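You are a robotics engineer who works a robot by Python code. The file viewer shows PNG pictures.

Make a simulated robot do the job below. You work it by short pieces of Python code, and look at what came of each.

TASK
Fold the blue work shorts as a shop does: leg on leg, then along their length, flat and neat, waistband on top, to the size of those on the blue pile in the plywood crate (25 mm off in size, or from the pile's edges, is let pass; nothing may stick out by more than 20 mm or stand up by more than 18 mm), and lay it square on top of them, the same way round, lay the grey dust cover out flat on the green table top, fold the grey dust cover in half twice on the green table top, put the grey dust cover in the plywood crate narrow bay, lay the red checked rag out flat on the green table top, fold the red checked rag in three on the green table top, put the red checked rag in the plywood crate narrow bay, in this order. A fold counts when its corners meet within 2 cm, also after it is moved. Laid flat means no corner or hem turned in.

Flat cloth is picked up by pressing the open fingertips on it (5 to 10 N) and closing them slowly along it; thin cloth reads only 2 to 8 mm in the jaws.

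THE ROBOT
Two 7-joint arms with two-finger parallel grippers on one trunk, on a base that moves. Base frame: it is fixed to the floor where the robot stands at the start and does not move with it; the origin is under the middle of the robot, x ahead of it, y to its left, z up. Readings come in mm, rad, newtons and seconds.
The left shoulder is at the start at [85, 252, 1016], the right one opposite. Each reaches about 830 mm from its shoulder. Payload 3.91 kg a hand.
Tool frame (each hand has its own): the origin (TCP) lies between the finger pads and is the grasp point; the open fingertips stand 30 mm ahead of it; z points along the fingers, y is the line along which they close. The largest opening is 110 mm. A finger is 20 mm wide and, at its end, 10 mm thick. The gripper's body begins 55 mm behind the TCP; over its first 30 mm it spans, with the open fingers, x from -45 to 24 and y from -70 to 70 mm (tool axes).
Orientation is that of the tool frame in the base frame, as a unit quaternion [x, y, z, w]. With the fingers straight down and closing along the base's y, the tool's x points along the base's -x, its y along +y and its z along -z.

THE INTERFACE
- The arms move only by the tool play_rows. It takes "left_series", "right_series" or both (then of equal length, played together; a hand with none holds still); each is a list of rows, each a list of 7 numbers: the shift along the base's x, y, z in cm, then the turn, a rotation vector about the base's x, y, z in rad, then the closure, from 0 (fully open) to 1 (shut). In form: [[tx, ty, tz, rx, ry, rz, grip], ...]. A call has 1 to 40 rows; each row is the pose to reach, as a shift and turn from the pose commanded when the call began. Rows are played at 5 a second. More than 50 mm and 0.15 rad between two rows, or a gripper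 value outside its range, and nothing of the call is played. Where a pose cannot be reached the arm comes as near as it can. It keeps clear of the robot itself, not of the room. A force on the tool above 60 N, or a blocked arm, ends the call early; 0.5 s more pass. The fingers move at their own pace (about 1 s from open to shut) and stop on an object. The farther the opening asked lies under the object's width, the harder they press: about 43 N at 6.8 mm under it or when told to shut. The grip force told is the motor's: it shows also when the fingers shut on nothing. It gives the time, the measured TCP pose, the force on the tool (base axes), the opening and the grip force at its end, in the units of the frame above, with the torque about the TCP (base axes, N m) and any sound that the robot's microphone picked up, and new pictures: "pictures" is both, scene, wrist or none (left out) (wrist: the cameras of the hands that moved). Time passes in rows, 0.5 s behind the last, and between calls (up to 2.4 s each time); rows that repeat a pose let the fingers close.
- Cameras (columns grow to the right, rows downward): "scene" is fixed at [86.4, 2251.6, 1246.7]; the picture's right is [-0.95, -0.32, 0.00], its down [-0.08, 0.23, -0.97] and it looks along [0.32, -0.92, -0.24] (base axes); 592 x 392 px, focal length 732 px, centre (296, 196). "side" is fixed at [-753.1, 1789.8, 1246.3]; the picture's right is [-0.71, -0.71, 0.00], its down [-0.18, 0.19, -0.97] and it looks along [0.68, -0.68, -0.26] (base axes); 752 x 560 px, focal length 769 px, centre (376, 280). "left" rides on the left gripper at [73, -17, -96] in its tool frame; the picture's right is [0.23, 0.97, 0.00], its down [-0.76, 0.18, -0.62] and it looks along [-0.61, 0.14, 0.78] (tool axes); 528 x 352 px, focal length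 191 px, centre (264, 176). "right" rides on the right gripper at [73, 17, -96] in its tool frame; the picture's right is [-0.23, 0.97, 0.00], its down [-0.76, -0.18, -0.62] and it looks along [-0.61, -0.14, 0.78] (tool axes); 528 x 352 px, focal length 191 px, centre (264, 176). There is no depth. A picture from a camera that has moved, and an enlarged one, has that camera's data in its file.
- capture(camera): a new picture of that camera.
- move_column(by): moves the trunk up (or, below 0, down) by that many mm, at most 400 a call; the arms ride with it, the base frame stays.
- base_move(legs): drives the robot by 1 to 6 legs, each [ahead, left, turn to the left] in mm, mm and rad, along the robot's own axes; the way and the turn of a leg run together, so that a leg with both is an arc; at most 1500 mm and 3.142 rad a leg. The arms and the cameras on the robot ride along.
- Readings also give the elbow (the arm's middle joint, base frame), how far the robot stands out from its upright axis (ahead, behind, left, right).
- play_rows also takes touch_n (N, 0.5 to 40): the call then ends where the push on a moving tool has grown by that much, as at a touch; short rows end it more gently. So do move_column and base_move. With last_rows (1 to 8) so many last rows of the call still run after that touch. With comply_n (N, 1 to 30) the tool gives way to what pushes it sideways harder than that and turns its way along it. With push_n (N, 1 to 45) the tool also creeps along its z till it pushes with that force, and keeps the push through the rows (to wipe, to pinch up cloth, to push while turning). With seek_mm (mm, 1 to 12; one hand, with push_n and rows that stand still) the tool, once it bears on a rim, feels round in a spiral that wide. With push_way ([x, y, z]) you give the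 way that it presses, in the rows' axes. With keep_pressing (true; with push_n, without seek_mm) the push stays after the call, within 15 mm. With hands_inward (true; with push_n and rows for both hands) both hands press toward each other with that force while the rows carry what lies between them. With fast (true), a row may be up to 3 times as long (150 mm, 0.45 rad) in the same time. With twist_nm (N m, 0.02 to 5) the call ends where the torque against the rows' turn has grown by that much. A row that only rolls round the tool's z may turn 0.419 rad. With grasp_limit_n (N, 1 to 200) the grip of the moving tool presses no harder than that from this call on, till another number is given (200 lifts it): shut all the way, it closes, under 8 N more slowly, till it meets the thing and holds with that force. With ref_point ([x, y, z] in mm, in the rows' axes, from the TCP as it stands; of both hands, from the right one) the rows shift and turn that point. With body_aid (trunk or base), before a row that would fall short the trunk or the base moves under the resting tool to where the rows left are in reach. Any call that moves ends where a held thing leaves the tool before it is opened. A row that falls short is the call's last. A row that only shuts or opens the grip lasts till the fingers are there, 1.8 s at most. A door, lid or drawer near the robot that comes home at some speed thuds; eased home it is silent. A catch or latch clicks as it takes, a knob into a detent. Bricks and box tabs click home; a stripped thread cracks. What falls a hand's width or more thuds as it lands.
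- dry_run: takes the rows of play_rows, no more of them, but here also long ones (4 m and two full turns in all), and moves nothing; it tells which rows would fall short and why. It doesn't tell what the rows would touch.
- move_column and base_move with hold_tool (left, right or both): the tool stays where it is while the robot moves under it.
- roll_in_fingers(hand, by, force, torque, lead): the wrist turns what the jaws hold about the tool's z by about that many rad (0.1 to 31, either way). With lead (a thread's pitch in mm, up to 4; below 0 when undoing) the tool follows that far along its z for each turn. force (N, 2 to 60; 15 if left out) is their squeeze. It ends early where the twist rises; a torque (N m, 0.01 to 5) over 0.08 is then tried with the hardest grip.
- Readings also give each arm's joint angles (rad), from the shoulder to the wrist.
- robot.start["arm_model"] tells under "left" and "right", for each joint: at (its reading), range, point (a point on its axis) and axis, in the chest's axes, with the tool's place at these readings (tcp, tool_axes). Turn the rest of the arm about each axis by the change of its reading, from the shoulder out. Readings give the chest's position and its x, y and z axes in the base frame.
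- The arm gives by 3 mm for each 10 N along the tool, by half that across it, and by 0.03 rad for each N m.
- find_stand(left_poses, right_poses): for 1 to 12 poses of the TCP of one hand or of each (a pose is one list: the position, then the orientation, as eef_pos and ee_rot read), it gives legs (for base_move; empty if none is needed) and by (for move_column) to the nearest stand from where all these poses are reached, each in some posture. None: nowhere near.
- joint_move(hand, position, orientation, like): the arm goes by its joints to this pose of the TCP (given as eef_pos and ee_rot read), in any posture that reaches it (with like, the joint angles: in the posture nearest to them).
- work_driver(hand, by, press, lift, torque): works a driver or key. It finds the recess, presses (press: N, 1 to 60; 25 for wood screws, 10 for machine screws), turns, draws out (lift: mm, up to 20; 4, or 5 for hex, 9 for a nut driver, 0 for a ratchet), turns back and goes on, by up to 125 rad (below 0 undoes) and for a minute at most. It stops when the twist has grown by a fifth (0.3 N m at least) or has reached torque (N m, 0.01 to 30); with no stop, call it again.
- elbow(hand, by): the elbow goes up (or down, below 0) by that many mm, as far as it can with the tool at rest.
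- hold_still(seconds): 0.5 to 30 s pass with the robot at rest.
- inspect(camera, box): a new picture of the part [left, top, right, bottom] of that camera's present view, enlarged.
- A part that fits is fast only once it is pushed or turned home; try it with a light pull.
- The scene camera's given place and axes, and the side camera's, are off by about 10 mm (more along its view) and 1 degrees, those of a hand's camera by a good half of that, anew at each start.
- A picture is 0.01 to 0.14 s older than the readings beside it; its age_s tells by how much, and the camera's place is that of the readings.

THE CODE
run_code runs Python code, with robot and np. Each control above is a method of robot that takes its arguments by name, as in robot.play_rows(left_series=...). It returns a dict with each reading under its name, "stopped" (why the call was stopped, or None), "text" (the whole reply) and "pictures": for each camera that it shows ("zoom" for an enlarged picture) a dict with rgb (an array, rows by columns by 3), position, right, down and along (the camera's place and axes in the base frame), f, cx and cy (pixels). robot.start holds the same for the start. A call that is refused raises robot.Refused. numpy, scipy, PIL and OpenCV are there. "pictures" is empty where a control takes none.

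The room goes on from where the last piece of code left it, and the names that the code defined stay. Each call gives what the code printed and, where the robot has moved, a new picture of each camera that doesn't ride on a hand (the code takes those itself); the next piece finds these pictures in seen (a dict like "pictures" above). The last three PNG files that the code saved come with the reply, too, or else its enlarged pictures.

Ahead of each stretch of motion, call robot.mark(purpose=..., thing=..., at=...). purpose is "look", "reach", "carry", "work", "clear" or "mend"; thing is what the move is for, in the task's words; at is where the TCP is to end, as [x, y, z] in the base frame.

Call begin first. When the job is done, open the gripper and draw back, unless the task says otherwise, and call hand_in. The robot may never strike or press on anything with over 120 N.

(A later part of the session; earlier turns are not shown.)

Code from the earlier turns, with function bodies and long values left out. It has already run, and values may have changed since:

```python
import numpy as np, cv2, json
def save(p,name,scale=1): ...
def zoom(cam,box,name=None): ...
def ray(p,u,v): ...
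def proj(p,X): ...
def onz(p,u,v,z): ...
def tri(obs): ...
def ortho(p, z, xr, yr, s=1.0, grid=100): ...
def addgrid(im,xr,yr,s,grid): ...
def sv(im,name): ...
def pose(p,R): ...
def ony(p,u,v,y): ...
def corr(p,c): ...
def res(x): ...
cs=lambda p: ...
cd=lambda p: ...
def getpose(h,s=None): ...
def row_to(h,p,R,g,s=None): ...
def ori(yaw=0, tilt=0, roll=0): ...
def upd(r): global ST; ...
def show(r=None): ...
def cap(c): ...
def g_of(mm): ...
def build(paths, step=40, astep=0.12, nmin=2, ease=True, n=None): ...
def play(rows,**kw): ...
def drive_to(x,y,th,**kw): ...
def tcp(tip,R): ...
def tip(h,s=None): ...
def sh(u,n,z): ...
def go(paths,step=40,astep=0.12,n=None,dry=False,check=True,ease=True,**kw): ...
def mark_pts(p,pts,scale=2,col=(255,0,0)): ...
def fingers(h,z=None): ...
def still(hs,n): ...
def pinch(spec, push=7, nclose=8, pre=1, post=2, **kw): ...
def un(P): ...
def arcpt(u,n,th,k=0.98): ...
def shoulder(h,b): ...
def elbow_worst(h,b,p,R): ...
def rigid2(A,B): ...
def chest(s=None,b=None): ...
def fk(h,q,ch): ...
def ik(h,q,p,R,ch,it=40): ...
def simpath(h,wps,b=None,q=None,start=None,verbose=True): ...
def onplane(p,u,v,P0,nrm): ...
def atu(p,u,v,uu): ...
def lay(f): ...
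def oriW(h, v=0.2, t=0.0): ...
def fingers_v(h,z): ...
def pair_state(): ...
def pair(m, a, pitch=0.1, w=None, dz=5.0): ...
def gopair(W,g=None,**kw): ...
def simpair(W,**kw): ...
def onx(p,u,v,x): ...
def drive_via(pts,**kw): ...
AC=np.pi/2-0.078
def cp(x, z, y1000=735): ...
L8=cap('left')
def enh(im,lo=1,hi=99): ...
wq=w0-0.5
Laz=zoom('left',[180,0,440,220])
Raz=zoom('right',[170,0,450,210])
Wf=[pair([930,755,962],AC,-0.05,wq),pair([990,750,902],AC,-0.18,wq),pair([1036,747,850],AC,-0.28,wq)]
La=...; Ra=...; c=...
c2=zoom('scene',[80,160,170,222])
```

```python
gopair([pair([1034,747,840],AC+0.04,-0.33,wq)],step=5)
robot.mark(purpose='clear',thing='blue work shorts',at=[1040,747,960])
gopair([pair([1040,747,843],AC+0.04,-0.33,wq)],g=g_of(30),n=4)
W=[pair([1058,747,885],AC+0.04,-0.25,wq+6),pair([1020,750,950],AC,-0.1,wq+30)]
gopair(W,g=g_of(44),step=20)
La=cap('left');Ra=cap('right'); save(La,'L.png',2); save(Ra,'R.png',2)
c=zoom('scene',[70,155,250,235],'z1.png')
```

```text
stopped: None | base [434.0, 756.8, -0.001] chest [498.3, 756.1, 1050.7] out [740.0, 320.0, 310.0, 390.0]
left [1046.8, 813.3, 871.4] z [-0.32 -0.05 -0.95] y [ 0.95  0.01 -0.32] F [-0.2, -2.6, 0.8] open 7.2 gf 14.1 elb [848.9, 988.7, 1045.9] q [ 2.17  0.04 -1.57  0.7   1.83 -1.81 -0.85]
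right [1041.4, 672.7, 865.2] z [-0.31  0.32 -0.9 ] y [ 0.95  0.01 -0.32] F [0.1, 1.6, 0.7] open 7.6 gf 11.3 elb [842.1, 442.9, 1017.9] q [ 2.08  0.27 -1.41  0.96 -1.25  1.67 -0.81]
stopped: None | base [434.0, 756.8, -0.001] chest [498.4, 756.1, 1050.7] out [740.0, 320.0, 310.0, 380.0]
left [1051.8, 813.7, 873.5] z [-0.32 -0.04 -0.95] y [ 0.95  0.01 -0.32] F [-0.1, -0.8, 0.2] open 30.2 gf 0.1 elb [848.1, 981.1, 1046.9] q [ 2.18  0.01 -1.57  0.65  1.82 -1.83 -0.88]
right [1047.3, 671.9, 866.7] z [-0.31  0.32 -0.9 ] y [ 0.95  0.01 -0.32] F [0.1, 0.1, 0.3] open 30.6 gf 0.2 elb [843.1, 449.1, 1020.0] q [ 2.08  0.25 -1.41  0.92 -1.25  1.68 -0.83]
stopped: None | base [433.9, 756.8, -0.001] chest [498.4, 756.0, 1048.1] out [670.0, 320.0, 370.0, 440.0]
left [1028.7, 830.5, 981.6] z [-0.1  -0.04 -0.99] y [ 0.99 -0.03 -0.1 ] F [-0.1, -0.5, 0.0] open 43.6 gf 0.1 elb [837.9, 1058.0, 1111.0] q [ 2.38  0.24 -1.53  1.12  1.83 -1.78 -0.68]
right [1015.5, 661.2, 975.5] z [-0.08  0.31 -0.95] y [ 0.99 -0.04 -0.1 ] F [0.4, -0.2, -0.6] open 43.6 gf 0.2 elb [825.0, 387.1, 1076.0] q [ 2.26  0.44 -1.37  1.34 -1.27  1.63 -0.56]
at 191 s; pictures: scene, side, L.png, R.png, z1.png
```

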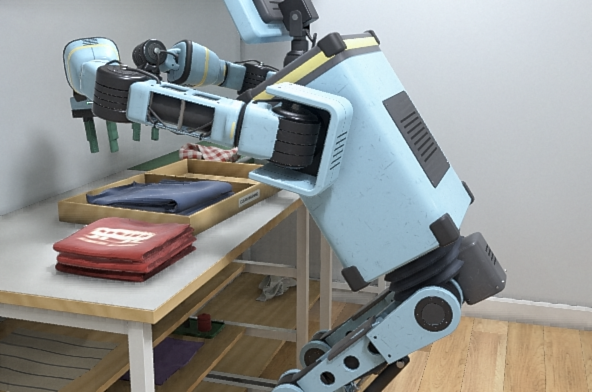

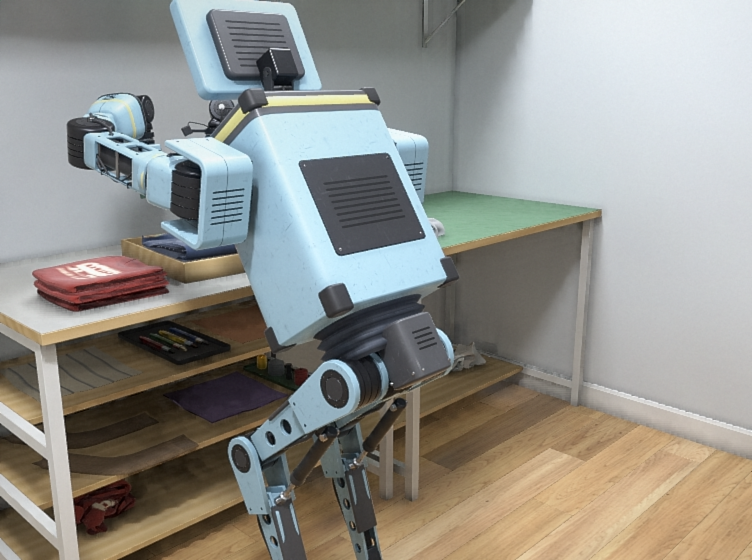

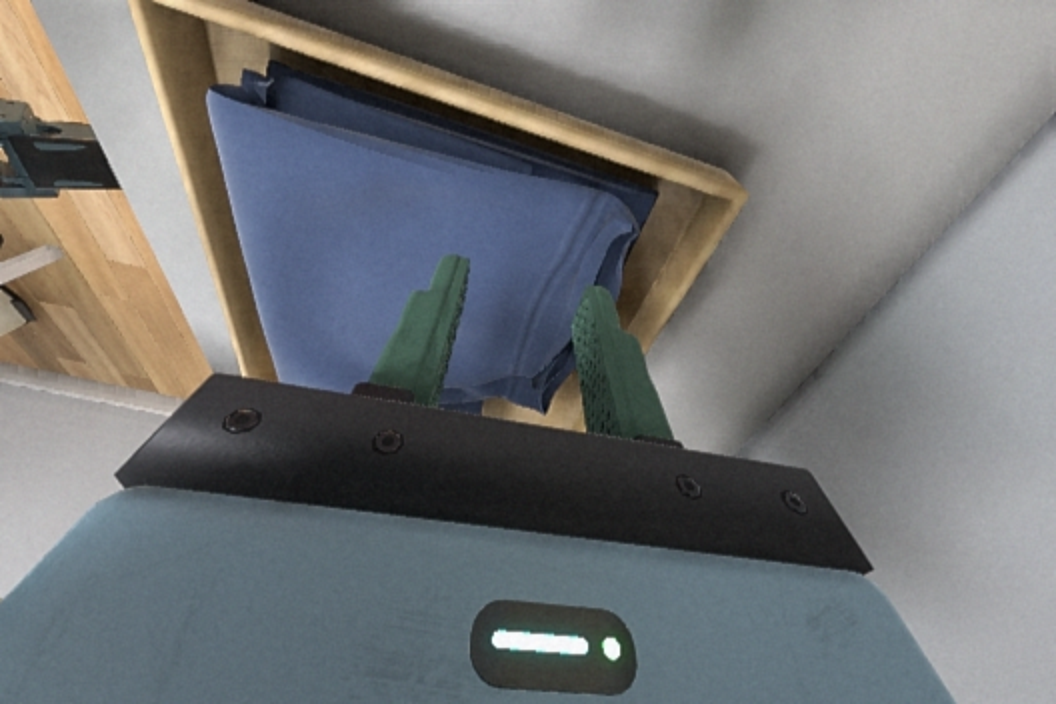

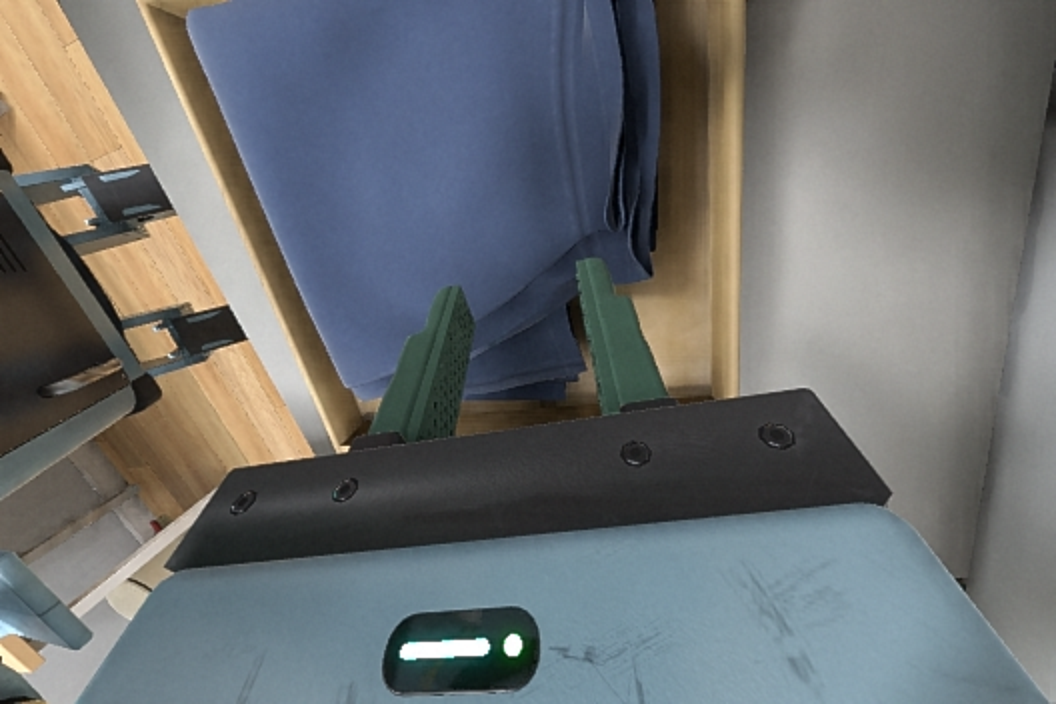

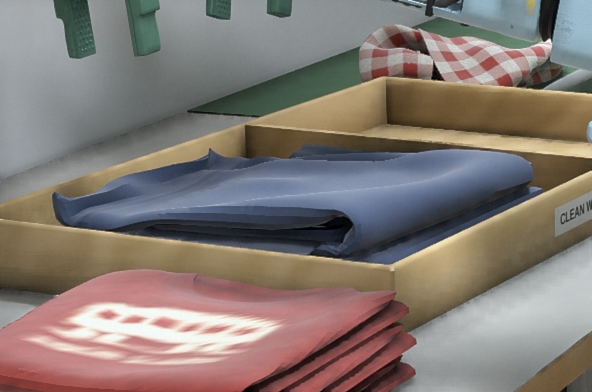

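```python
Laz=zoom('left',[90,10,380,215]); Raz=zoom('right',[80,0,390,215])
sv(np.hstack([enh(ortho(Laz,832,(770,1150),(520,900),1.5,50)),enh(ortho(Raz,828,(770,1150),(520,900),1.5,50))]),'o1.png')
c1=zoom('scene',[78,172,168,222]); c2=zoom('scene',[150,172,240,222])
sv(np.hstack([enh(c1['rgb']),enh(c2['rgb'])]),'z1.png')
l2=zoom('left',[240,70,350,215]); sv(cv2.resize(enh(l2['rgb']),None,fx=2,fy=2,interpolation=cv2.INTER_CUBIC),'L.png')
```

```text
at 191 s; pictures: o1.png, z1.png, L.png
```

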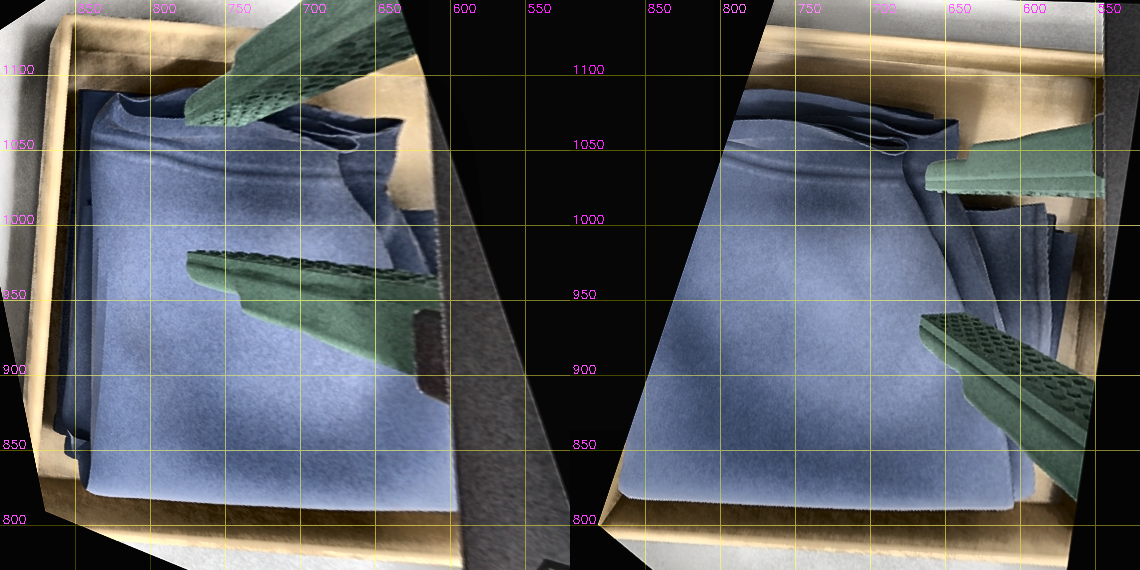

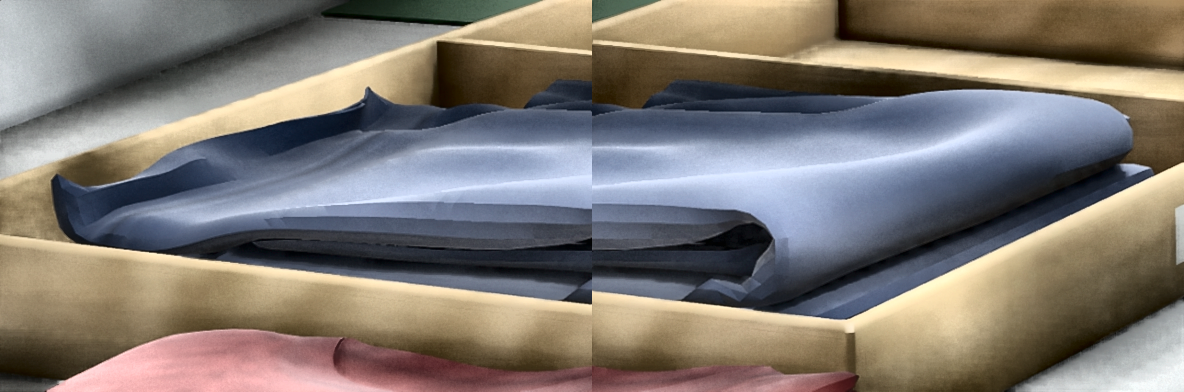

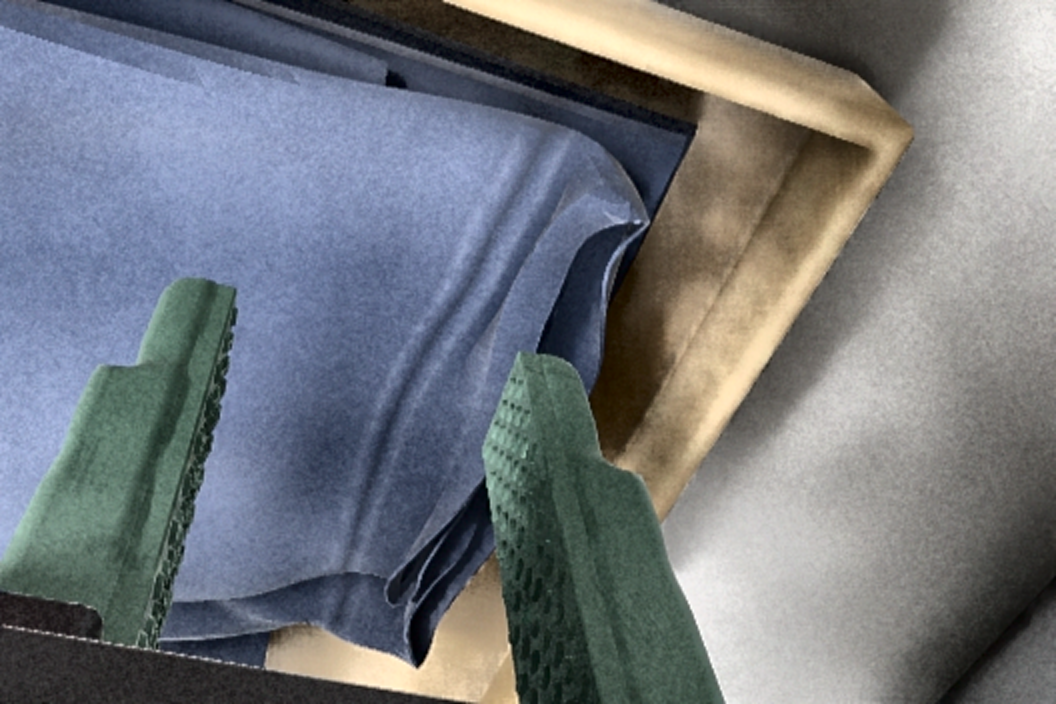

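```python
print('left tip',tri([(cs(c1),55,177),(l2,643/2,222/2)]))
print('lower seam tip',tri([(cs(c1),370,88),(l2,417/2,665/2),(Ra,651/2,277/2)]),tri([(l2,417/2,665/2),(Ra,651/2,277/2)]))
print('upper seam tip',tri([(l2,395/2,603/2),(Ra,615/2,228/2)]))
print('band base at seam',tri([(l2,345/2,572/2),(Ra,580/2,238/2)]),tri([(l2,345/2,572/2),(Ra,580/2,238/2),(cs(c1),385,130)]))
print('pile corner',tri([(l2,695/2,128/2),(Laz if False else L8,474/2,15/2)]))
for nm,uv,y in (('left edge mid',(450,205),838),('left edge near',(592+130,210),843),('crest',(592+380,90),660),('crest left',(592+230,165),790),('mid silhouette',(550,110),640),('band flat left',(130,235),835),('curl mid',(230,130),740)):
    p=c1 if uv[0]<592 else c2; print(nm,ony(cs(p),uv[0]%592,uv[1],y).round(0))
```

```text
left tip (array([1083.3,  824.6,  842.2]), [1.1, 1.1])
lower seam tip (array([1066.1,  641.8,  838.6]), [4.4, 2.3, 3.4]) (array([1067.3,  645.8,  844. ]), [0.2, 0.2])
upper seam tip (array([1051.7,  679.8,  848.4]), [0.1, 0.1])
band base at seam (array([1031.4,  678.5,  837.5]), [1.4, 1.4]) (array([1032. ,  677.7,  833.3]), [2.3, 2.2, 2.4])
pile corner (array([ 849.8,  965.7, 1560.4]), [75.2, 75.2])
left edge mid [915. 838. 849.]
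left edge near [853. 843. 853.]
crest [845. 660. 858.]
crest left [842. 790. 858.]
mid silhouette [983. 640. 835.]
band flat left [1045.  835.  827.]
curl mid [1063.  740.  843.]
at 191 s; pictures: none, as the robot has not moved
```

```python
robot.mark(purpose='work',thing='blue work shorts',at=[1060,750,855])
(_,Rl),(_,Rr)=pair([1050,750,850],AC,0.0,wq)
def tp(p,R): return (tcp(p,R),R,1.0)
go({'left':[tp([1046,815,866],Rl),tp([1066,814,842],Rl),tp([1073,814,832],Rl)],'right':[tp([1022,690,868],Rr),tp([1040,690,844],Rr),tp([1047,690,831],Rr)]},step=16)
r=play(still(['left','right'],10),push_n=12,push_way=[0,0,-1]); show(); print(tip('left'),tip('right'))
c1=zoom('scene',[78,172,168,222])
tl,tr=tip('left'),tip('right')
go({'left':[tp(tl+[0,0,45],Rl)],'right':[tp(tr+[0,0,45],Rr)]},step=20)
c1b=zoom('scene',[78,172,168,222]); sv(np.hstack([enh(c1['rgb']),enh(c1b['rgb'])]),'z1.png')
La=cap('left');Ra=cap('right'); sv(cv2.resize(enh(La['rgb']),None,fx=2,fy=2,interpolation=cv2.INTER_CUBIC),'L.png'); sv(cv2.resize(enh(Ra['rgb']),None,fx=2,fy=2,interpolation=cv2.INTER_CUBIC),'R.png')
```

```text
stopped: None | base [434.0, 756.8, -0.001] chest [498.3, 756.1, 1049.3] out [700.0, 320.0, 350.0, 430.0]
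left [1073.6, 815.8, 862.2] z [-0.   -0.06 -1.  ] y [ 1.   -0.04 -0.  ] F [-0.3, -0.6, 1.0] open 0.0 gf 33.4 elb [848.0, 1037.1, 1049.1] q [ 2.19  0.18 -1.59  1.02  1.65 -1.53 -0.76]
right [1047.8, 680.4, 861.9] z [ 0.01  0.31 -0.95] y [ 1.   -0.04  0.  ] F [0.9, -0.5, 3.0] open 0.0 gf 33.3 elb [832.1, 400.8, 1021.1] q [ 2.09  0.4  -1.44  1.31 -1.47  1.4  -0.64]
stopped: None | base [434.0, 756.8, -0.001] chest [496.8, 755.9, 1049.6] out [700.0, 320.0, 350.0, 430.0]
left [1073.0, 815.9, 857.2] z [ 0.   -0.06 -1.  ] y [ 1.   -0.04  0.01] F [0.6, 0.2, 11.7] open 0.0 gf 33.3 elb [848.0, 1038.1, 1046.0] q [ 2.18  0.18 -1.59  1.03  1.64 -1.52 -0.76]
right [1046.4, 680.6, 851.9] z [ 0.02  0.31 -0.95] y [ 1.   -0.04  0.01] F [0.3, -1.4, 11.4] open 0.0 gf 33.2 elb [831.2, 399.0, 1015.1] q [ 2.07  0.41 -1.45  1.32 -1.48  1.38 -0.64]
[1073.137  814.117  827.253] [1047.006  689.894  823.382]
stopped: None | base [434.0, 756.8, -0.001] chest [498.6, 756.0, 1049.4] out [700.0, 320.0, 350.0, 430.0]
left [1073.9, 816.0, 895.8] z [-0.   -0.06 -1.  ] y [ 1.   -0.03 -0.  ] F [0.1, -0.5, 0.2] open 0.0 gf 33.2 elb [847.9, 1035.1, 1064.2] q [ 2.23  0.17 -1.55  1.01  1.66 -1.6  -0.76]
right [1047.3, 680.8, 890.1] z [ 0.    0.3  -0.95] y [ 1.   -0.03 -0.01] F [0.1, -0.1, -0.1] open 0.0 gf 32.9 elb [833.1, 402.9, 1034.0] q [ 2.13  0.39 -1.42  1.3  -1.44  1.45 -0.64]
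at 197 s; pictures: scene, side, z1.png, L.png, R.png
```

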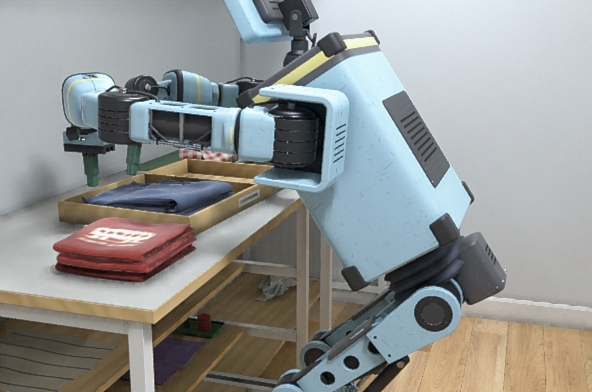

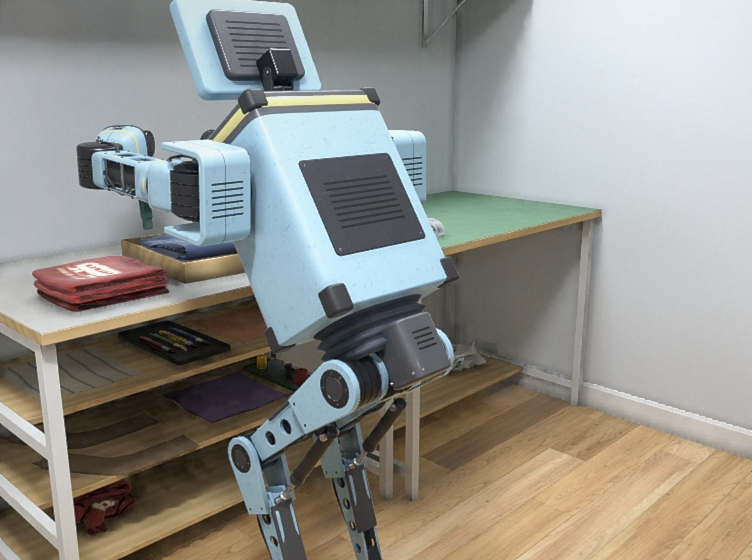

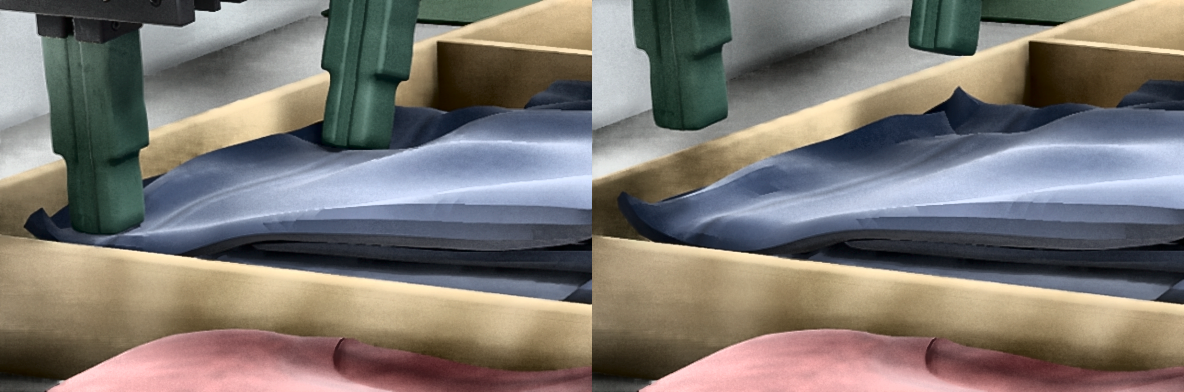

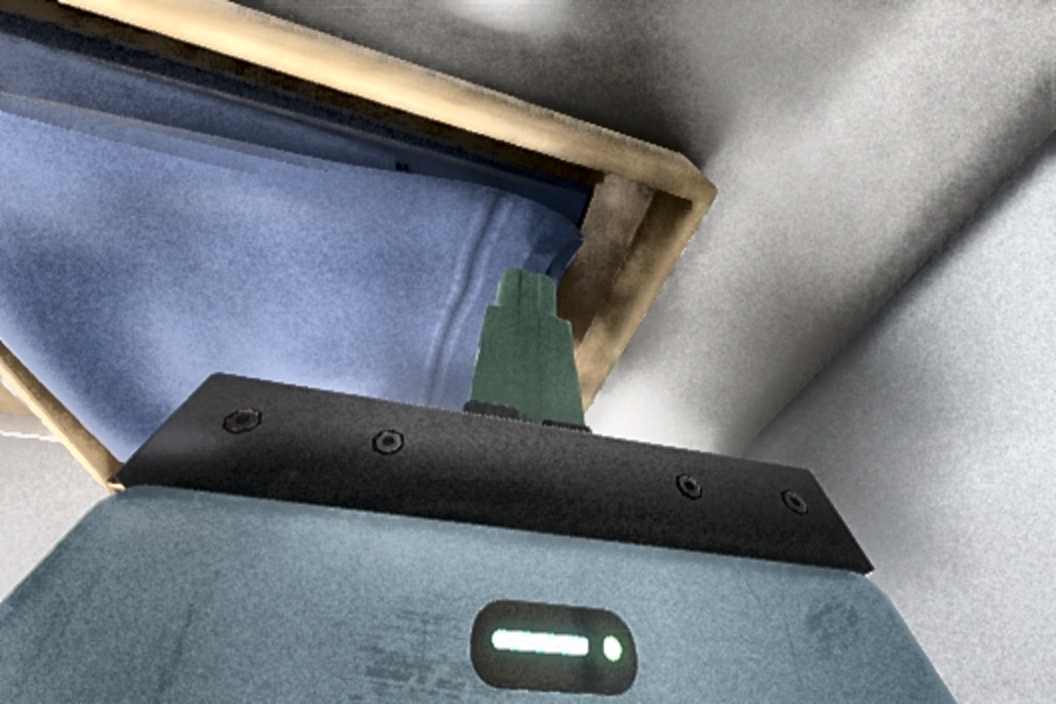

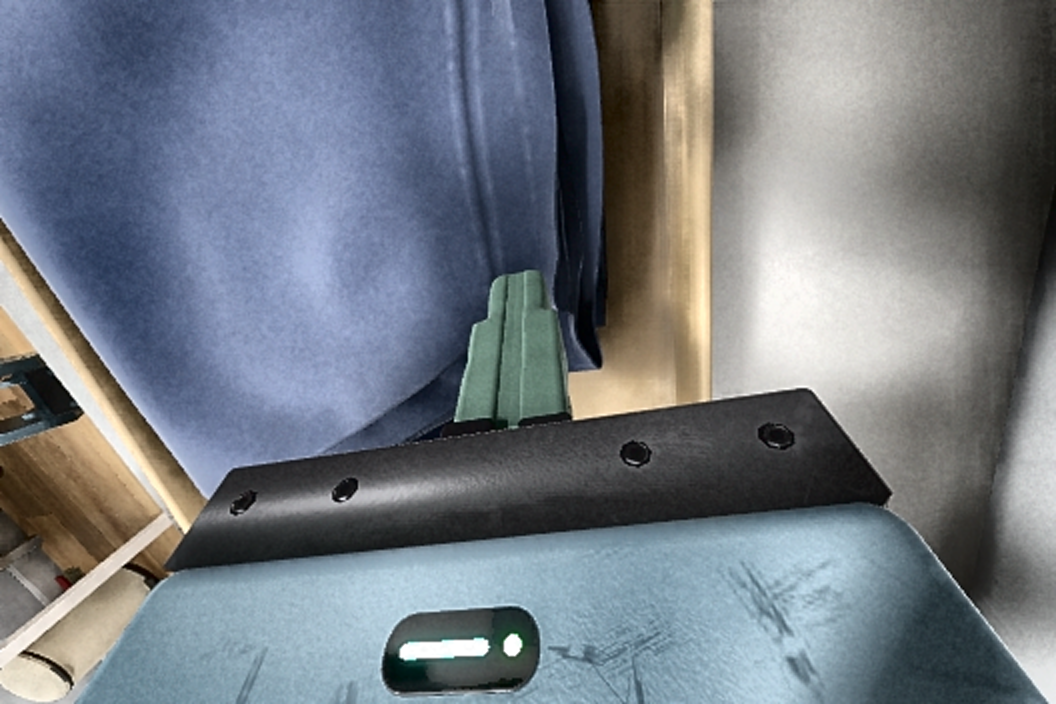

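```python
def xf(y): return 832+(y-845)*19/245
def dab(yl,yr,push=14,dx=8,n=7,zh=872,first=False):
    pl_=np.array([xf(yl)+dx,yl,zh+4.]); pr_=np.array([xf(yr)+dx,yr,zh+0.])
    go({'left':[tp(pl_,Rl),tp(pl_-[0,0,zh-835],Rl)],'right':[tp(pr_,Rr),tp(pr_-[0,0,zh-832],Rr)]},step=30 if first else 20)
    r=play(still(['left','right'],n),push_n=push,push_way=[0,0,-1]); print('pressed',tip('left'),tip('right'),r['left_force'],r['right_force'])
def lift_both(dz=38):
    tl,tr=tip('left'),tip('right'); go({'left':[tp(tl+[0,0,dz],Rl)],'right':[tp(tr+[0,0,dz],Rr)]},step=20)
import io,contextlib
c0=zoom('scene',[150,172,240,222])
dab(822,697,zh=876,first=True)
c1=zoom('scene',[150,172,240,222])
lift_both(45)
c2=zoom('scene',[150,172,240,222])
sv(np.vstack([np.hstack([enh(c0['rgb']),enh(c1['rgb'])]),np.hstack([enh(c2['rgb']),c2['rgb']])]),'z1.png')
```

```text
stopped: None | base [434.0, 756.8, -0.001] chest [498.2, 756.0, 1050.5] out [460.0, 320.0, 450.0, 500.0]
left [838.3, 823.0, 869.3] z [ 0.   -0.06 -1.  ] y [ 1.   -0.03  0.  ] F [-0.6, -1.0, 3.7] open 0.0 gf 33.4 elb [821.0, 1141.0, 1059.1] q [ 2.22  0.5  -1.57  2.11  1.63 -1.51  0.01]
right [828.1, 687.6, 860.5] z [ 0.01  0.3  -0.95] y [ 1.   -0.04  0.  ] F [0.1, 0.4, 1.0] open 0.0 gf 32.9 elb [795.1, 323.9, 1018.0] q [ 2.07  0.66 -1.47  2.23 -1.61  1.34  0.03]
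pressed [837.343 820.316 831.953] [828.041 697.039 825.594] [-0.7, -3.0, 13.6] [0.1, 1.6, 12.9]
stopped: None | base [434.0, 756.8, -0.001] chest [498.2, 755.9, 1050.7] out [460.0, 320.0, 450.0, 500.0]
left [837.3, 823.2, 902.1] z [ 0.   -0.05 -1.  ] y [ 1.   -0.04  0.  ] F [0.4, -0.1, 0.1] open 0.0 gf 33.2 elb [820.0, 1139.9, 1074.0] q [ 2.26  0.5  -1.52  2.1   1.7  -1.57  0.  ]
right [828.3, 687.3, 893.4] z [ 0.01  0.3  -0.95] y [ 1.   -0.04 -0.  ] F [0.1, -0.2, 0.0] open 0.0 gf 33.2 elb [797.0, 326.0, 1034.0] q [ 2.12  0.65 -1.41  2.22 -1.52  1.39  0.04]
at 202 s; pictures: scene, side, z1.png
```

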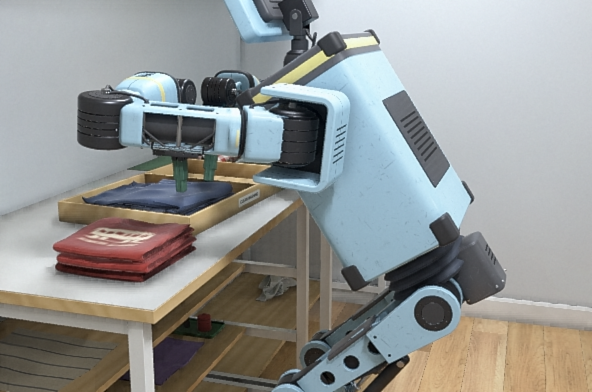

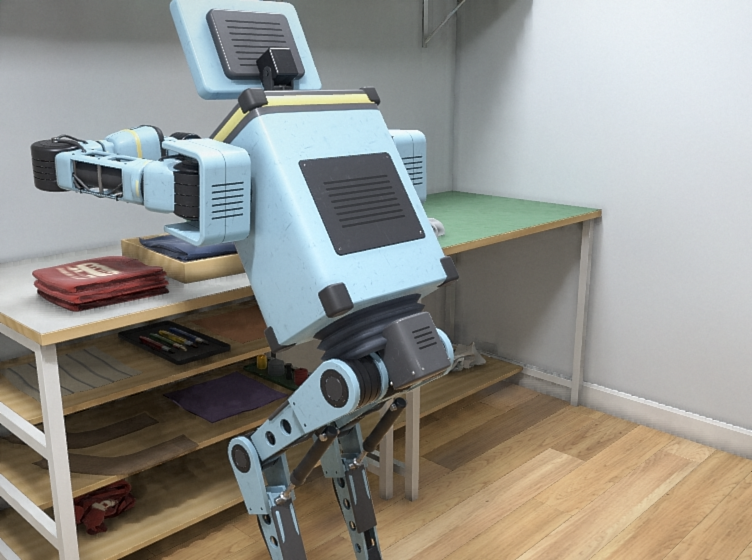

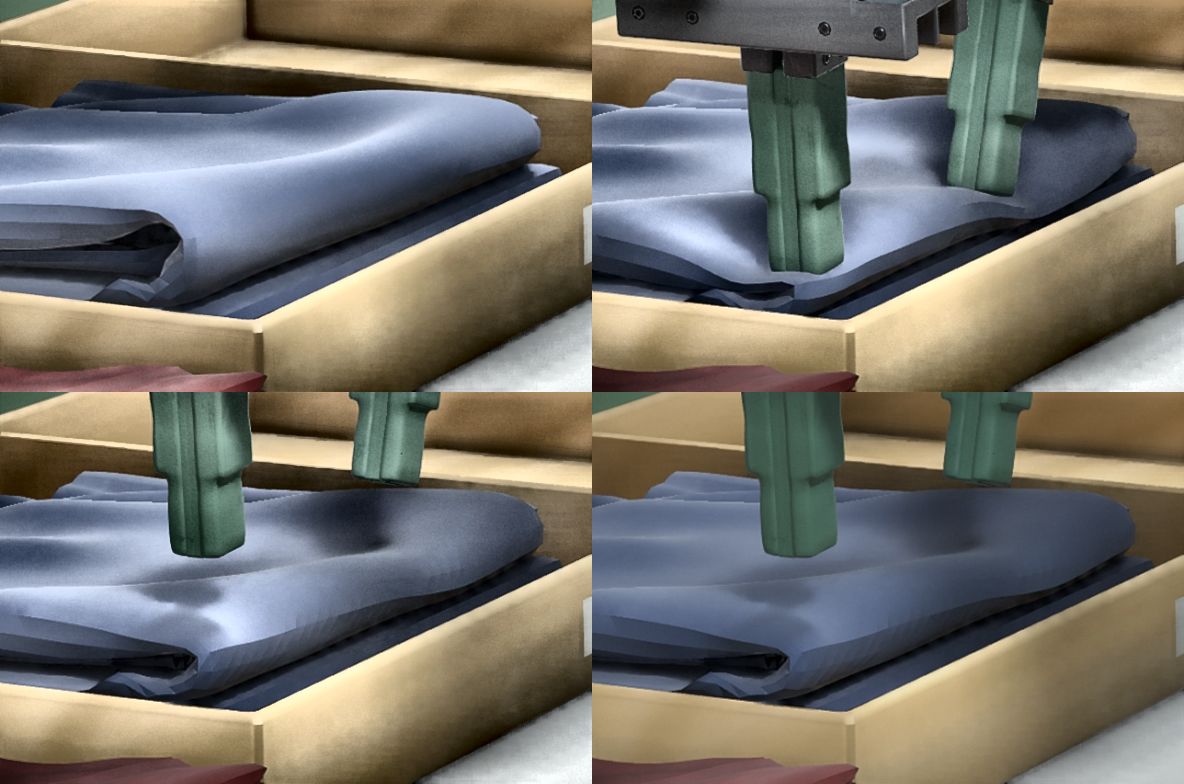

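```python
def quiet(f,*a,**k):
    b=io.StringIO()
    with contextlib.redirect_stdout(b): r=f(*a,**k)
    for l in b.getvalue().splitlines():
        if l.startswith('pressed') or l.startswith('DRY') or (l.startswith('stopped') and not l.startswith('stopped: None')): print(l)
    return r
quiet(dab,758,630,dx=5,zh=868); quiet(lift_both,40)
c2=zoom('scene',[80,165,240,225]); sv(cv2.resize(enh(c2['rgb']),None,fx=2,fy=2,interpolation=cv2.INTER_CUBIC),'z1.png')
La=cap('left');Ra=cap('right'); sv(cv2.resize(enh(La['rgb']),None,fx=2,fy=2,interpolation=cv2.INTER_CUBIC),'L.png'); sv(cv2.resize(enh(Ra['rgb']),None,fx=2,fy=2,interpolation=cv2.INTER_CUBIC),'R.png')
```

```text
pressed [830.219 757.53  828.741] [820.696 630.028 824.629] [-0.9, -1.7, 11.3] [2.2, 0.4, 12.5]
at 206 s; pictures: scene, side, z1.png, L.png, R.png
```

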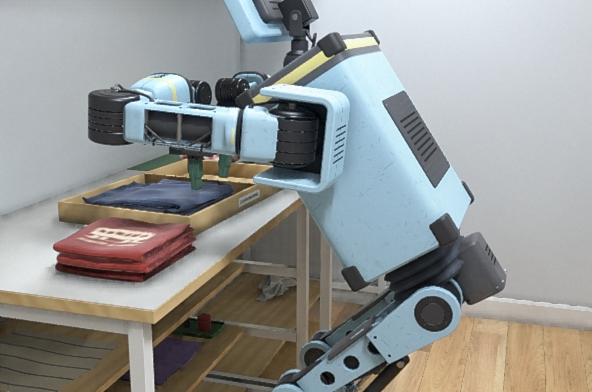

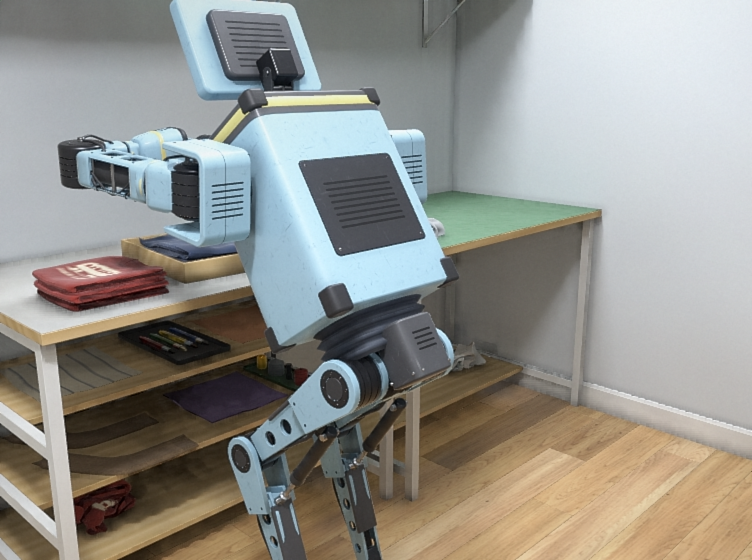

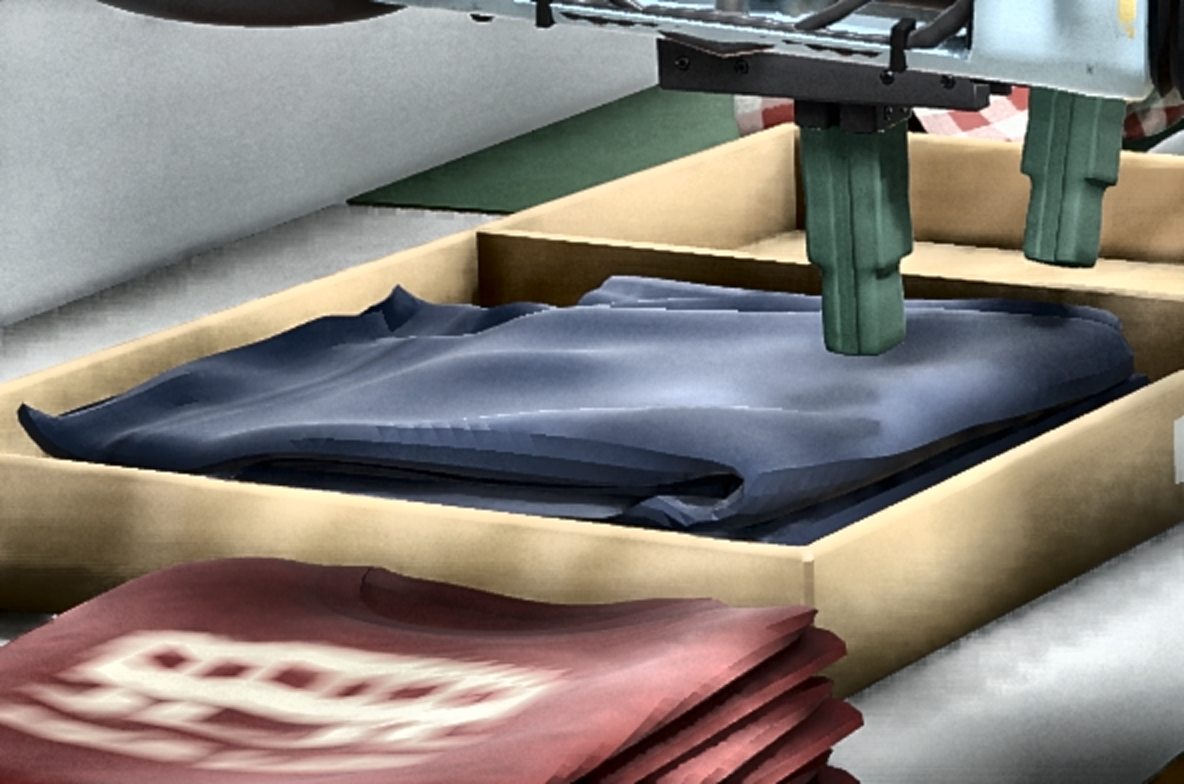

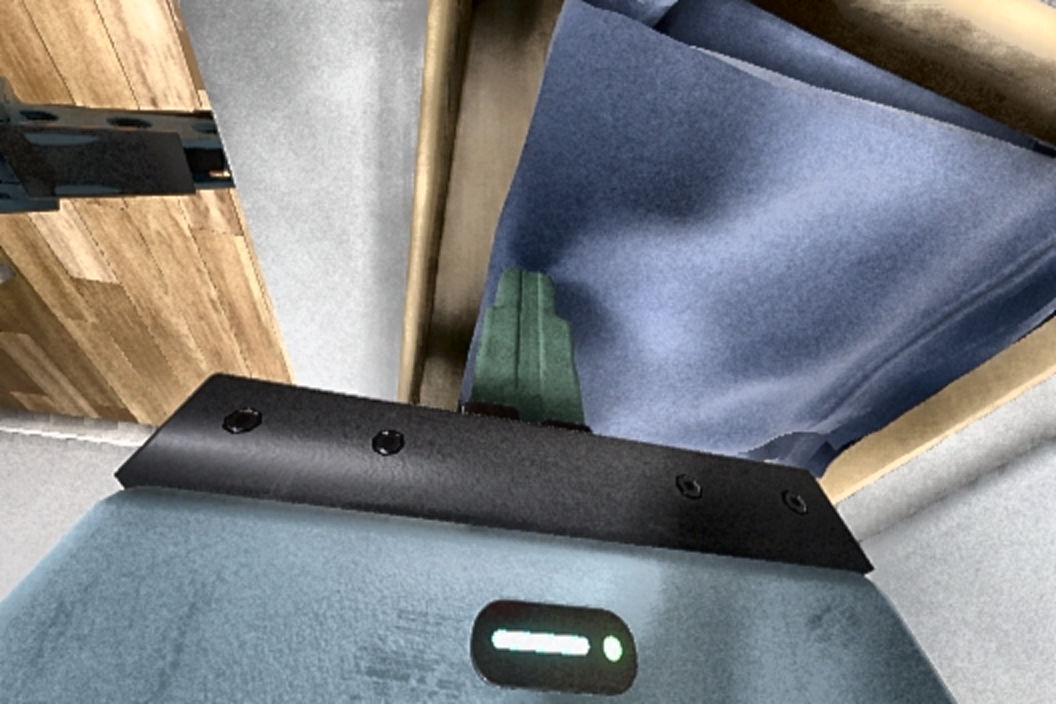

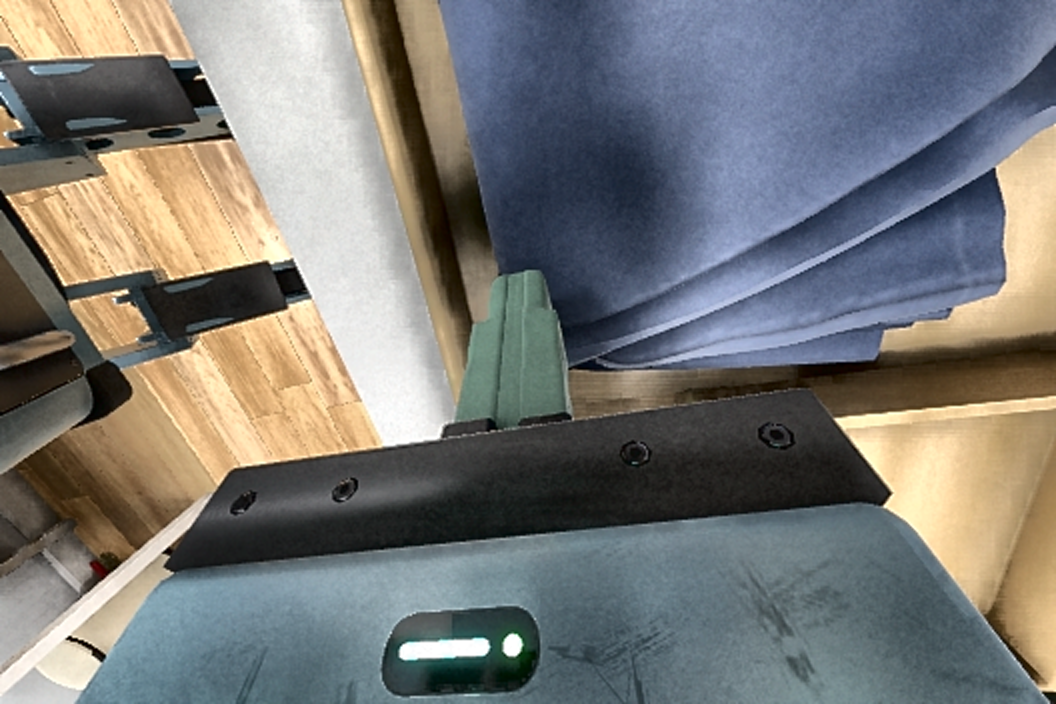

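```python
def dab2(pl,pr,push=12,n=6,zh=868,zl=836):
    go({'left':[tp([*pl,zh+4],Rl),tp([*pl,zl+3],Rl)],'right':[tp([*pr,zh],Rr),tp([*pr,zl-4],Rr)]},step=26)
    r=play(still(['left','right'],n),push_n=push,push_way=[0,0,-1]); print('pressed',tip('left'),tip('right'),r['left_force'],r['right_force'])
quiet(dab2,(893,828),(872,612)); quiet(lift_both,36)
quiet(dab2,(968,824),(965,592),zl=833); quiet(lift_both,40)
c2=zoom('scene',[80,165,240,225]); sv(cv2.resize(enh(c2['rgb']),None,fx=2,fy=2,interpolation=cv2.INTER_CUBIC),'z1.png')
La=cap('left');Ra=cap('right'); sv(cv2.resize(enh(La['rgb']),None,fx=2,fy=2,interpolation=cv2.INTER_CUBIC),'L.png'); sv(cv2.resize(enh(Ra['rgb']),None,fx=2,fy=2,interpolation=cv2.INTER_CUBIC),'R.png')
```

```text
pressed [892.324 827.592 828.861] [871.69  612.714 824.653] [0.0, -0.8, 7.3] [-1.2, 2.0, 11.3]
pressed [968.434 823.086 829.344] [964.85  592.727 822.224] [1.7, 0.0, 11.7] [0.0, -0.6, 12.9]
at 215 s; pictures: scene, side, z1.png, L.png, R.png
```

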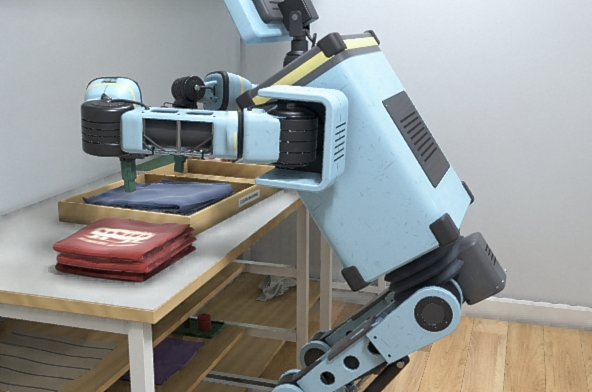

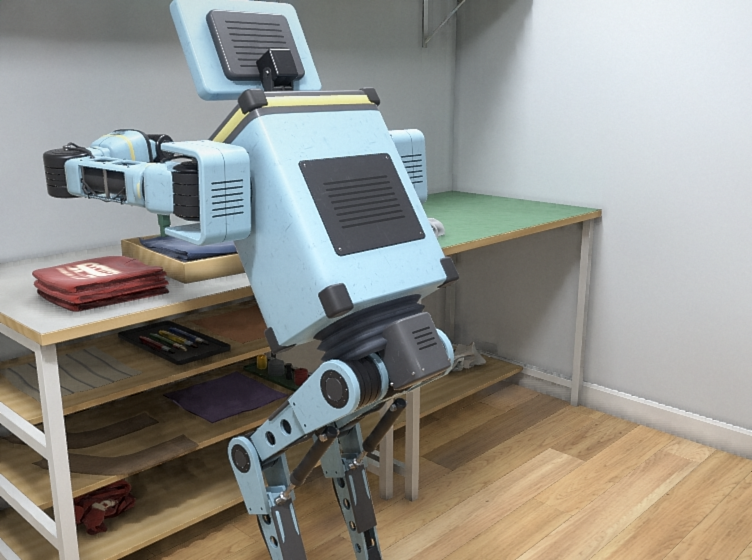

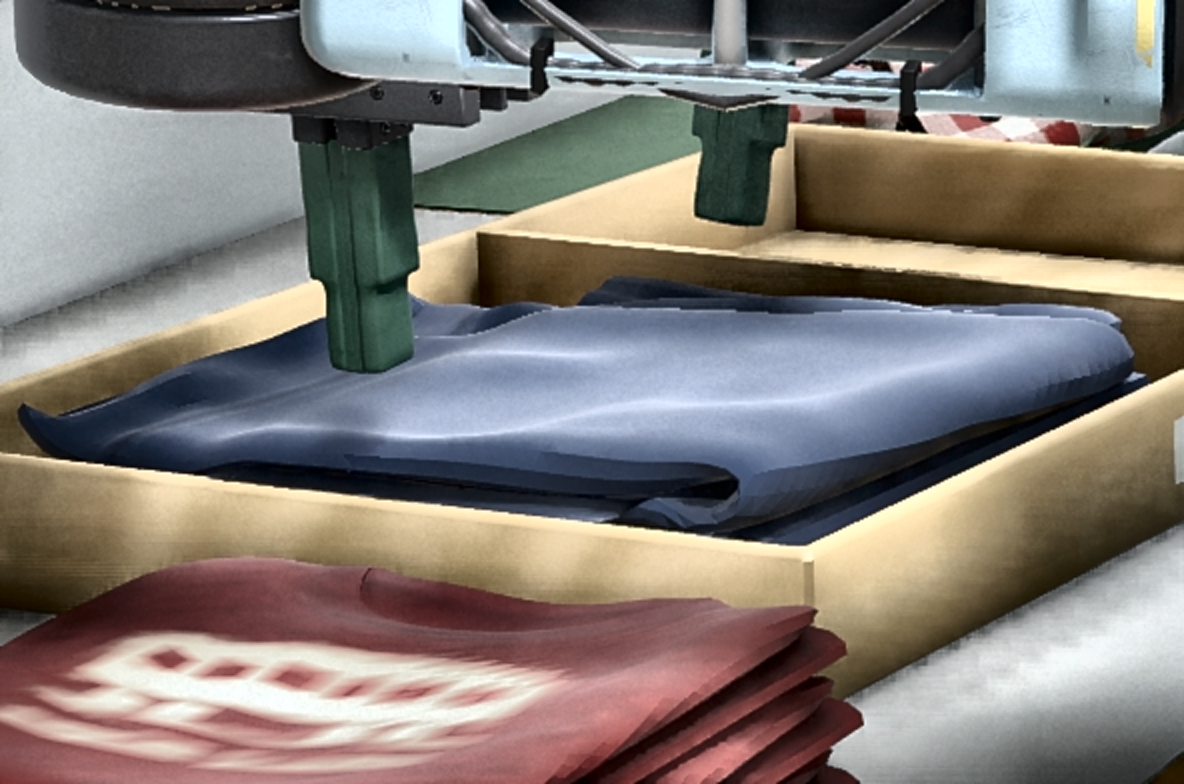

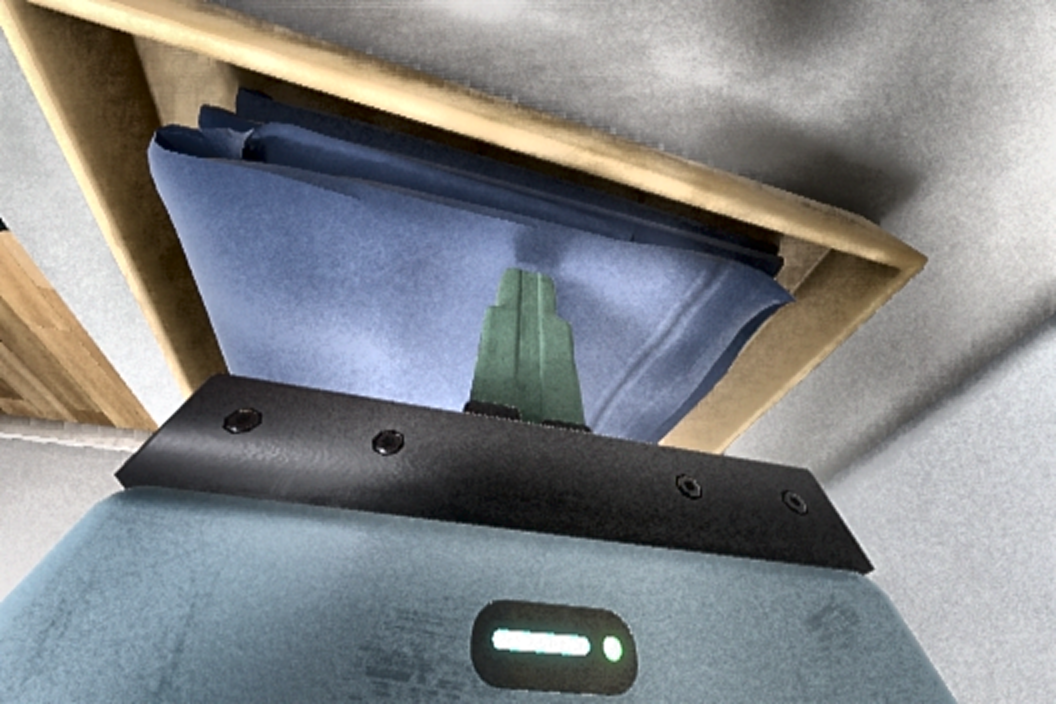

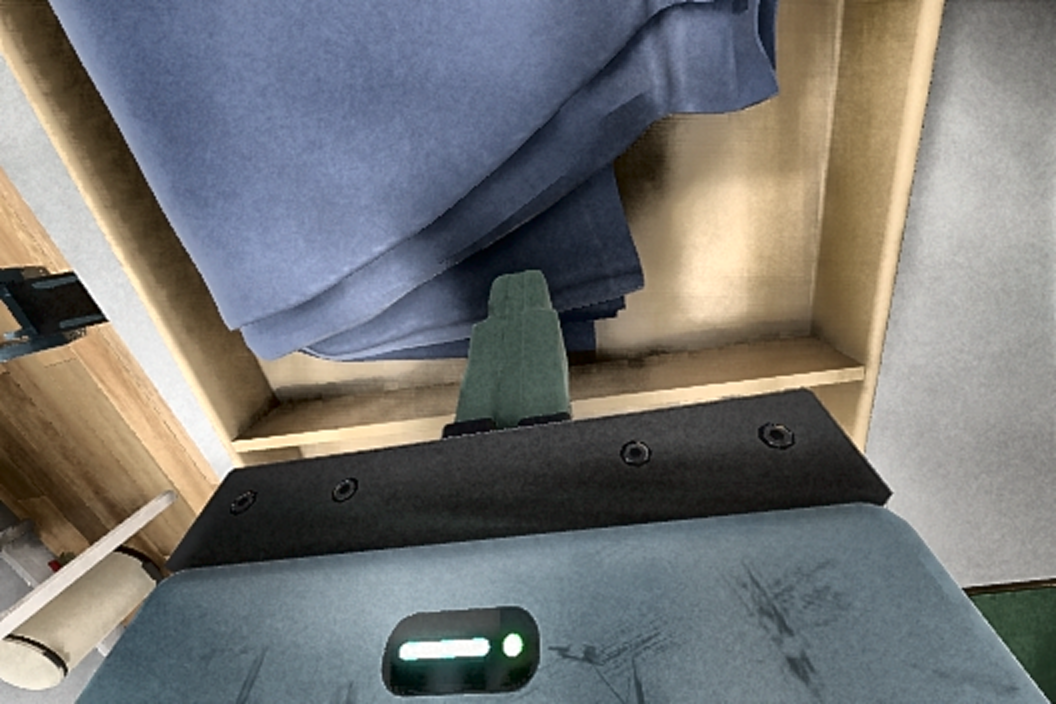

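```python
show()
```

```text
stopped: None | base [433.9, 756.8, -0.001] chest [498.4, 755.9, 1049.0] out [590.0, 320.0, 420.0, 540.0]
left [968.5, 825.5, 892.8] z [-0.   -0.06 -1.  ] y [ 1.   -0.04 -0.  ] F [-0.1, -0.3, 0.0] open 0.0 gf 33.7 elb [832.8, 1111.9, 1056.0] q [ 2.21  0.41 -1.51  1.61  1.64 -1.6  -0.4 ]
right [964.6, 583.2, 884.8] z [ 0.01  0.3  -0.95] y [ 1.   -0.03 -0.  ] F [0.1, -0.2, -0.1] open 0.0 gf 33.7 elb [770.0, 288.9, 1021.0] q [ 2.07  0.78 -1.36  1.78 -1.44  1.46 -0.55]
at 215 s; pictures: none, as the robot has not moved
```

```python
ps=cap('scene'); pd_=cap('side'); pl=cap('left'); pr=cap('right')
save(ps,'s.png',2); save(pd_,'d.png',1.5)
sv(np.hstack([pl['rgb'],pr['rgb']]),'h.png')
```

```text
at 215 s; pictures: s.png, d.png, h.png
```

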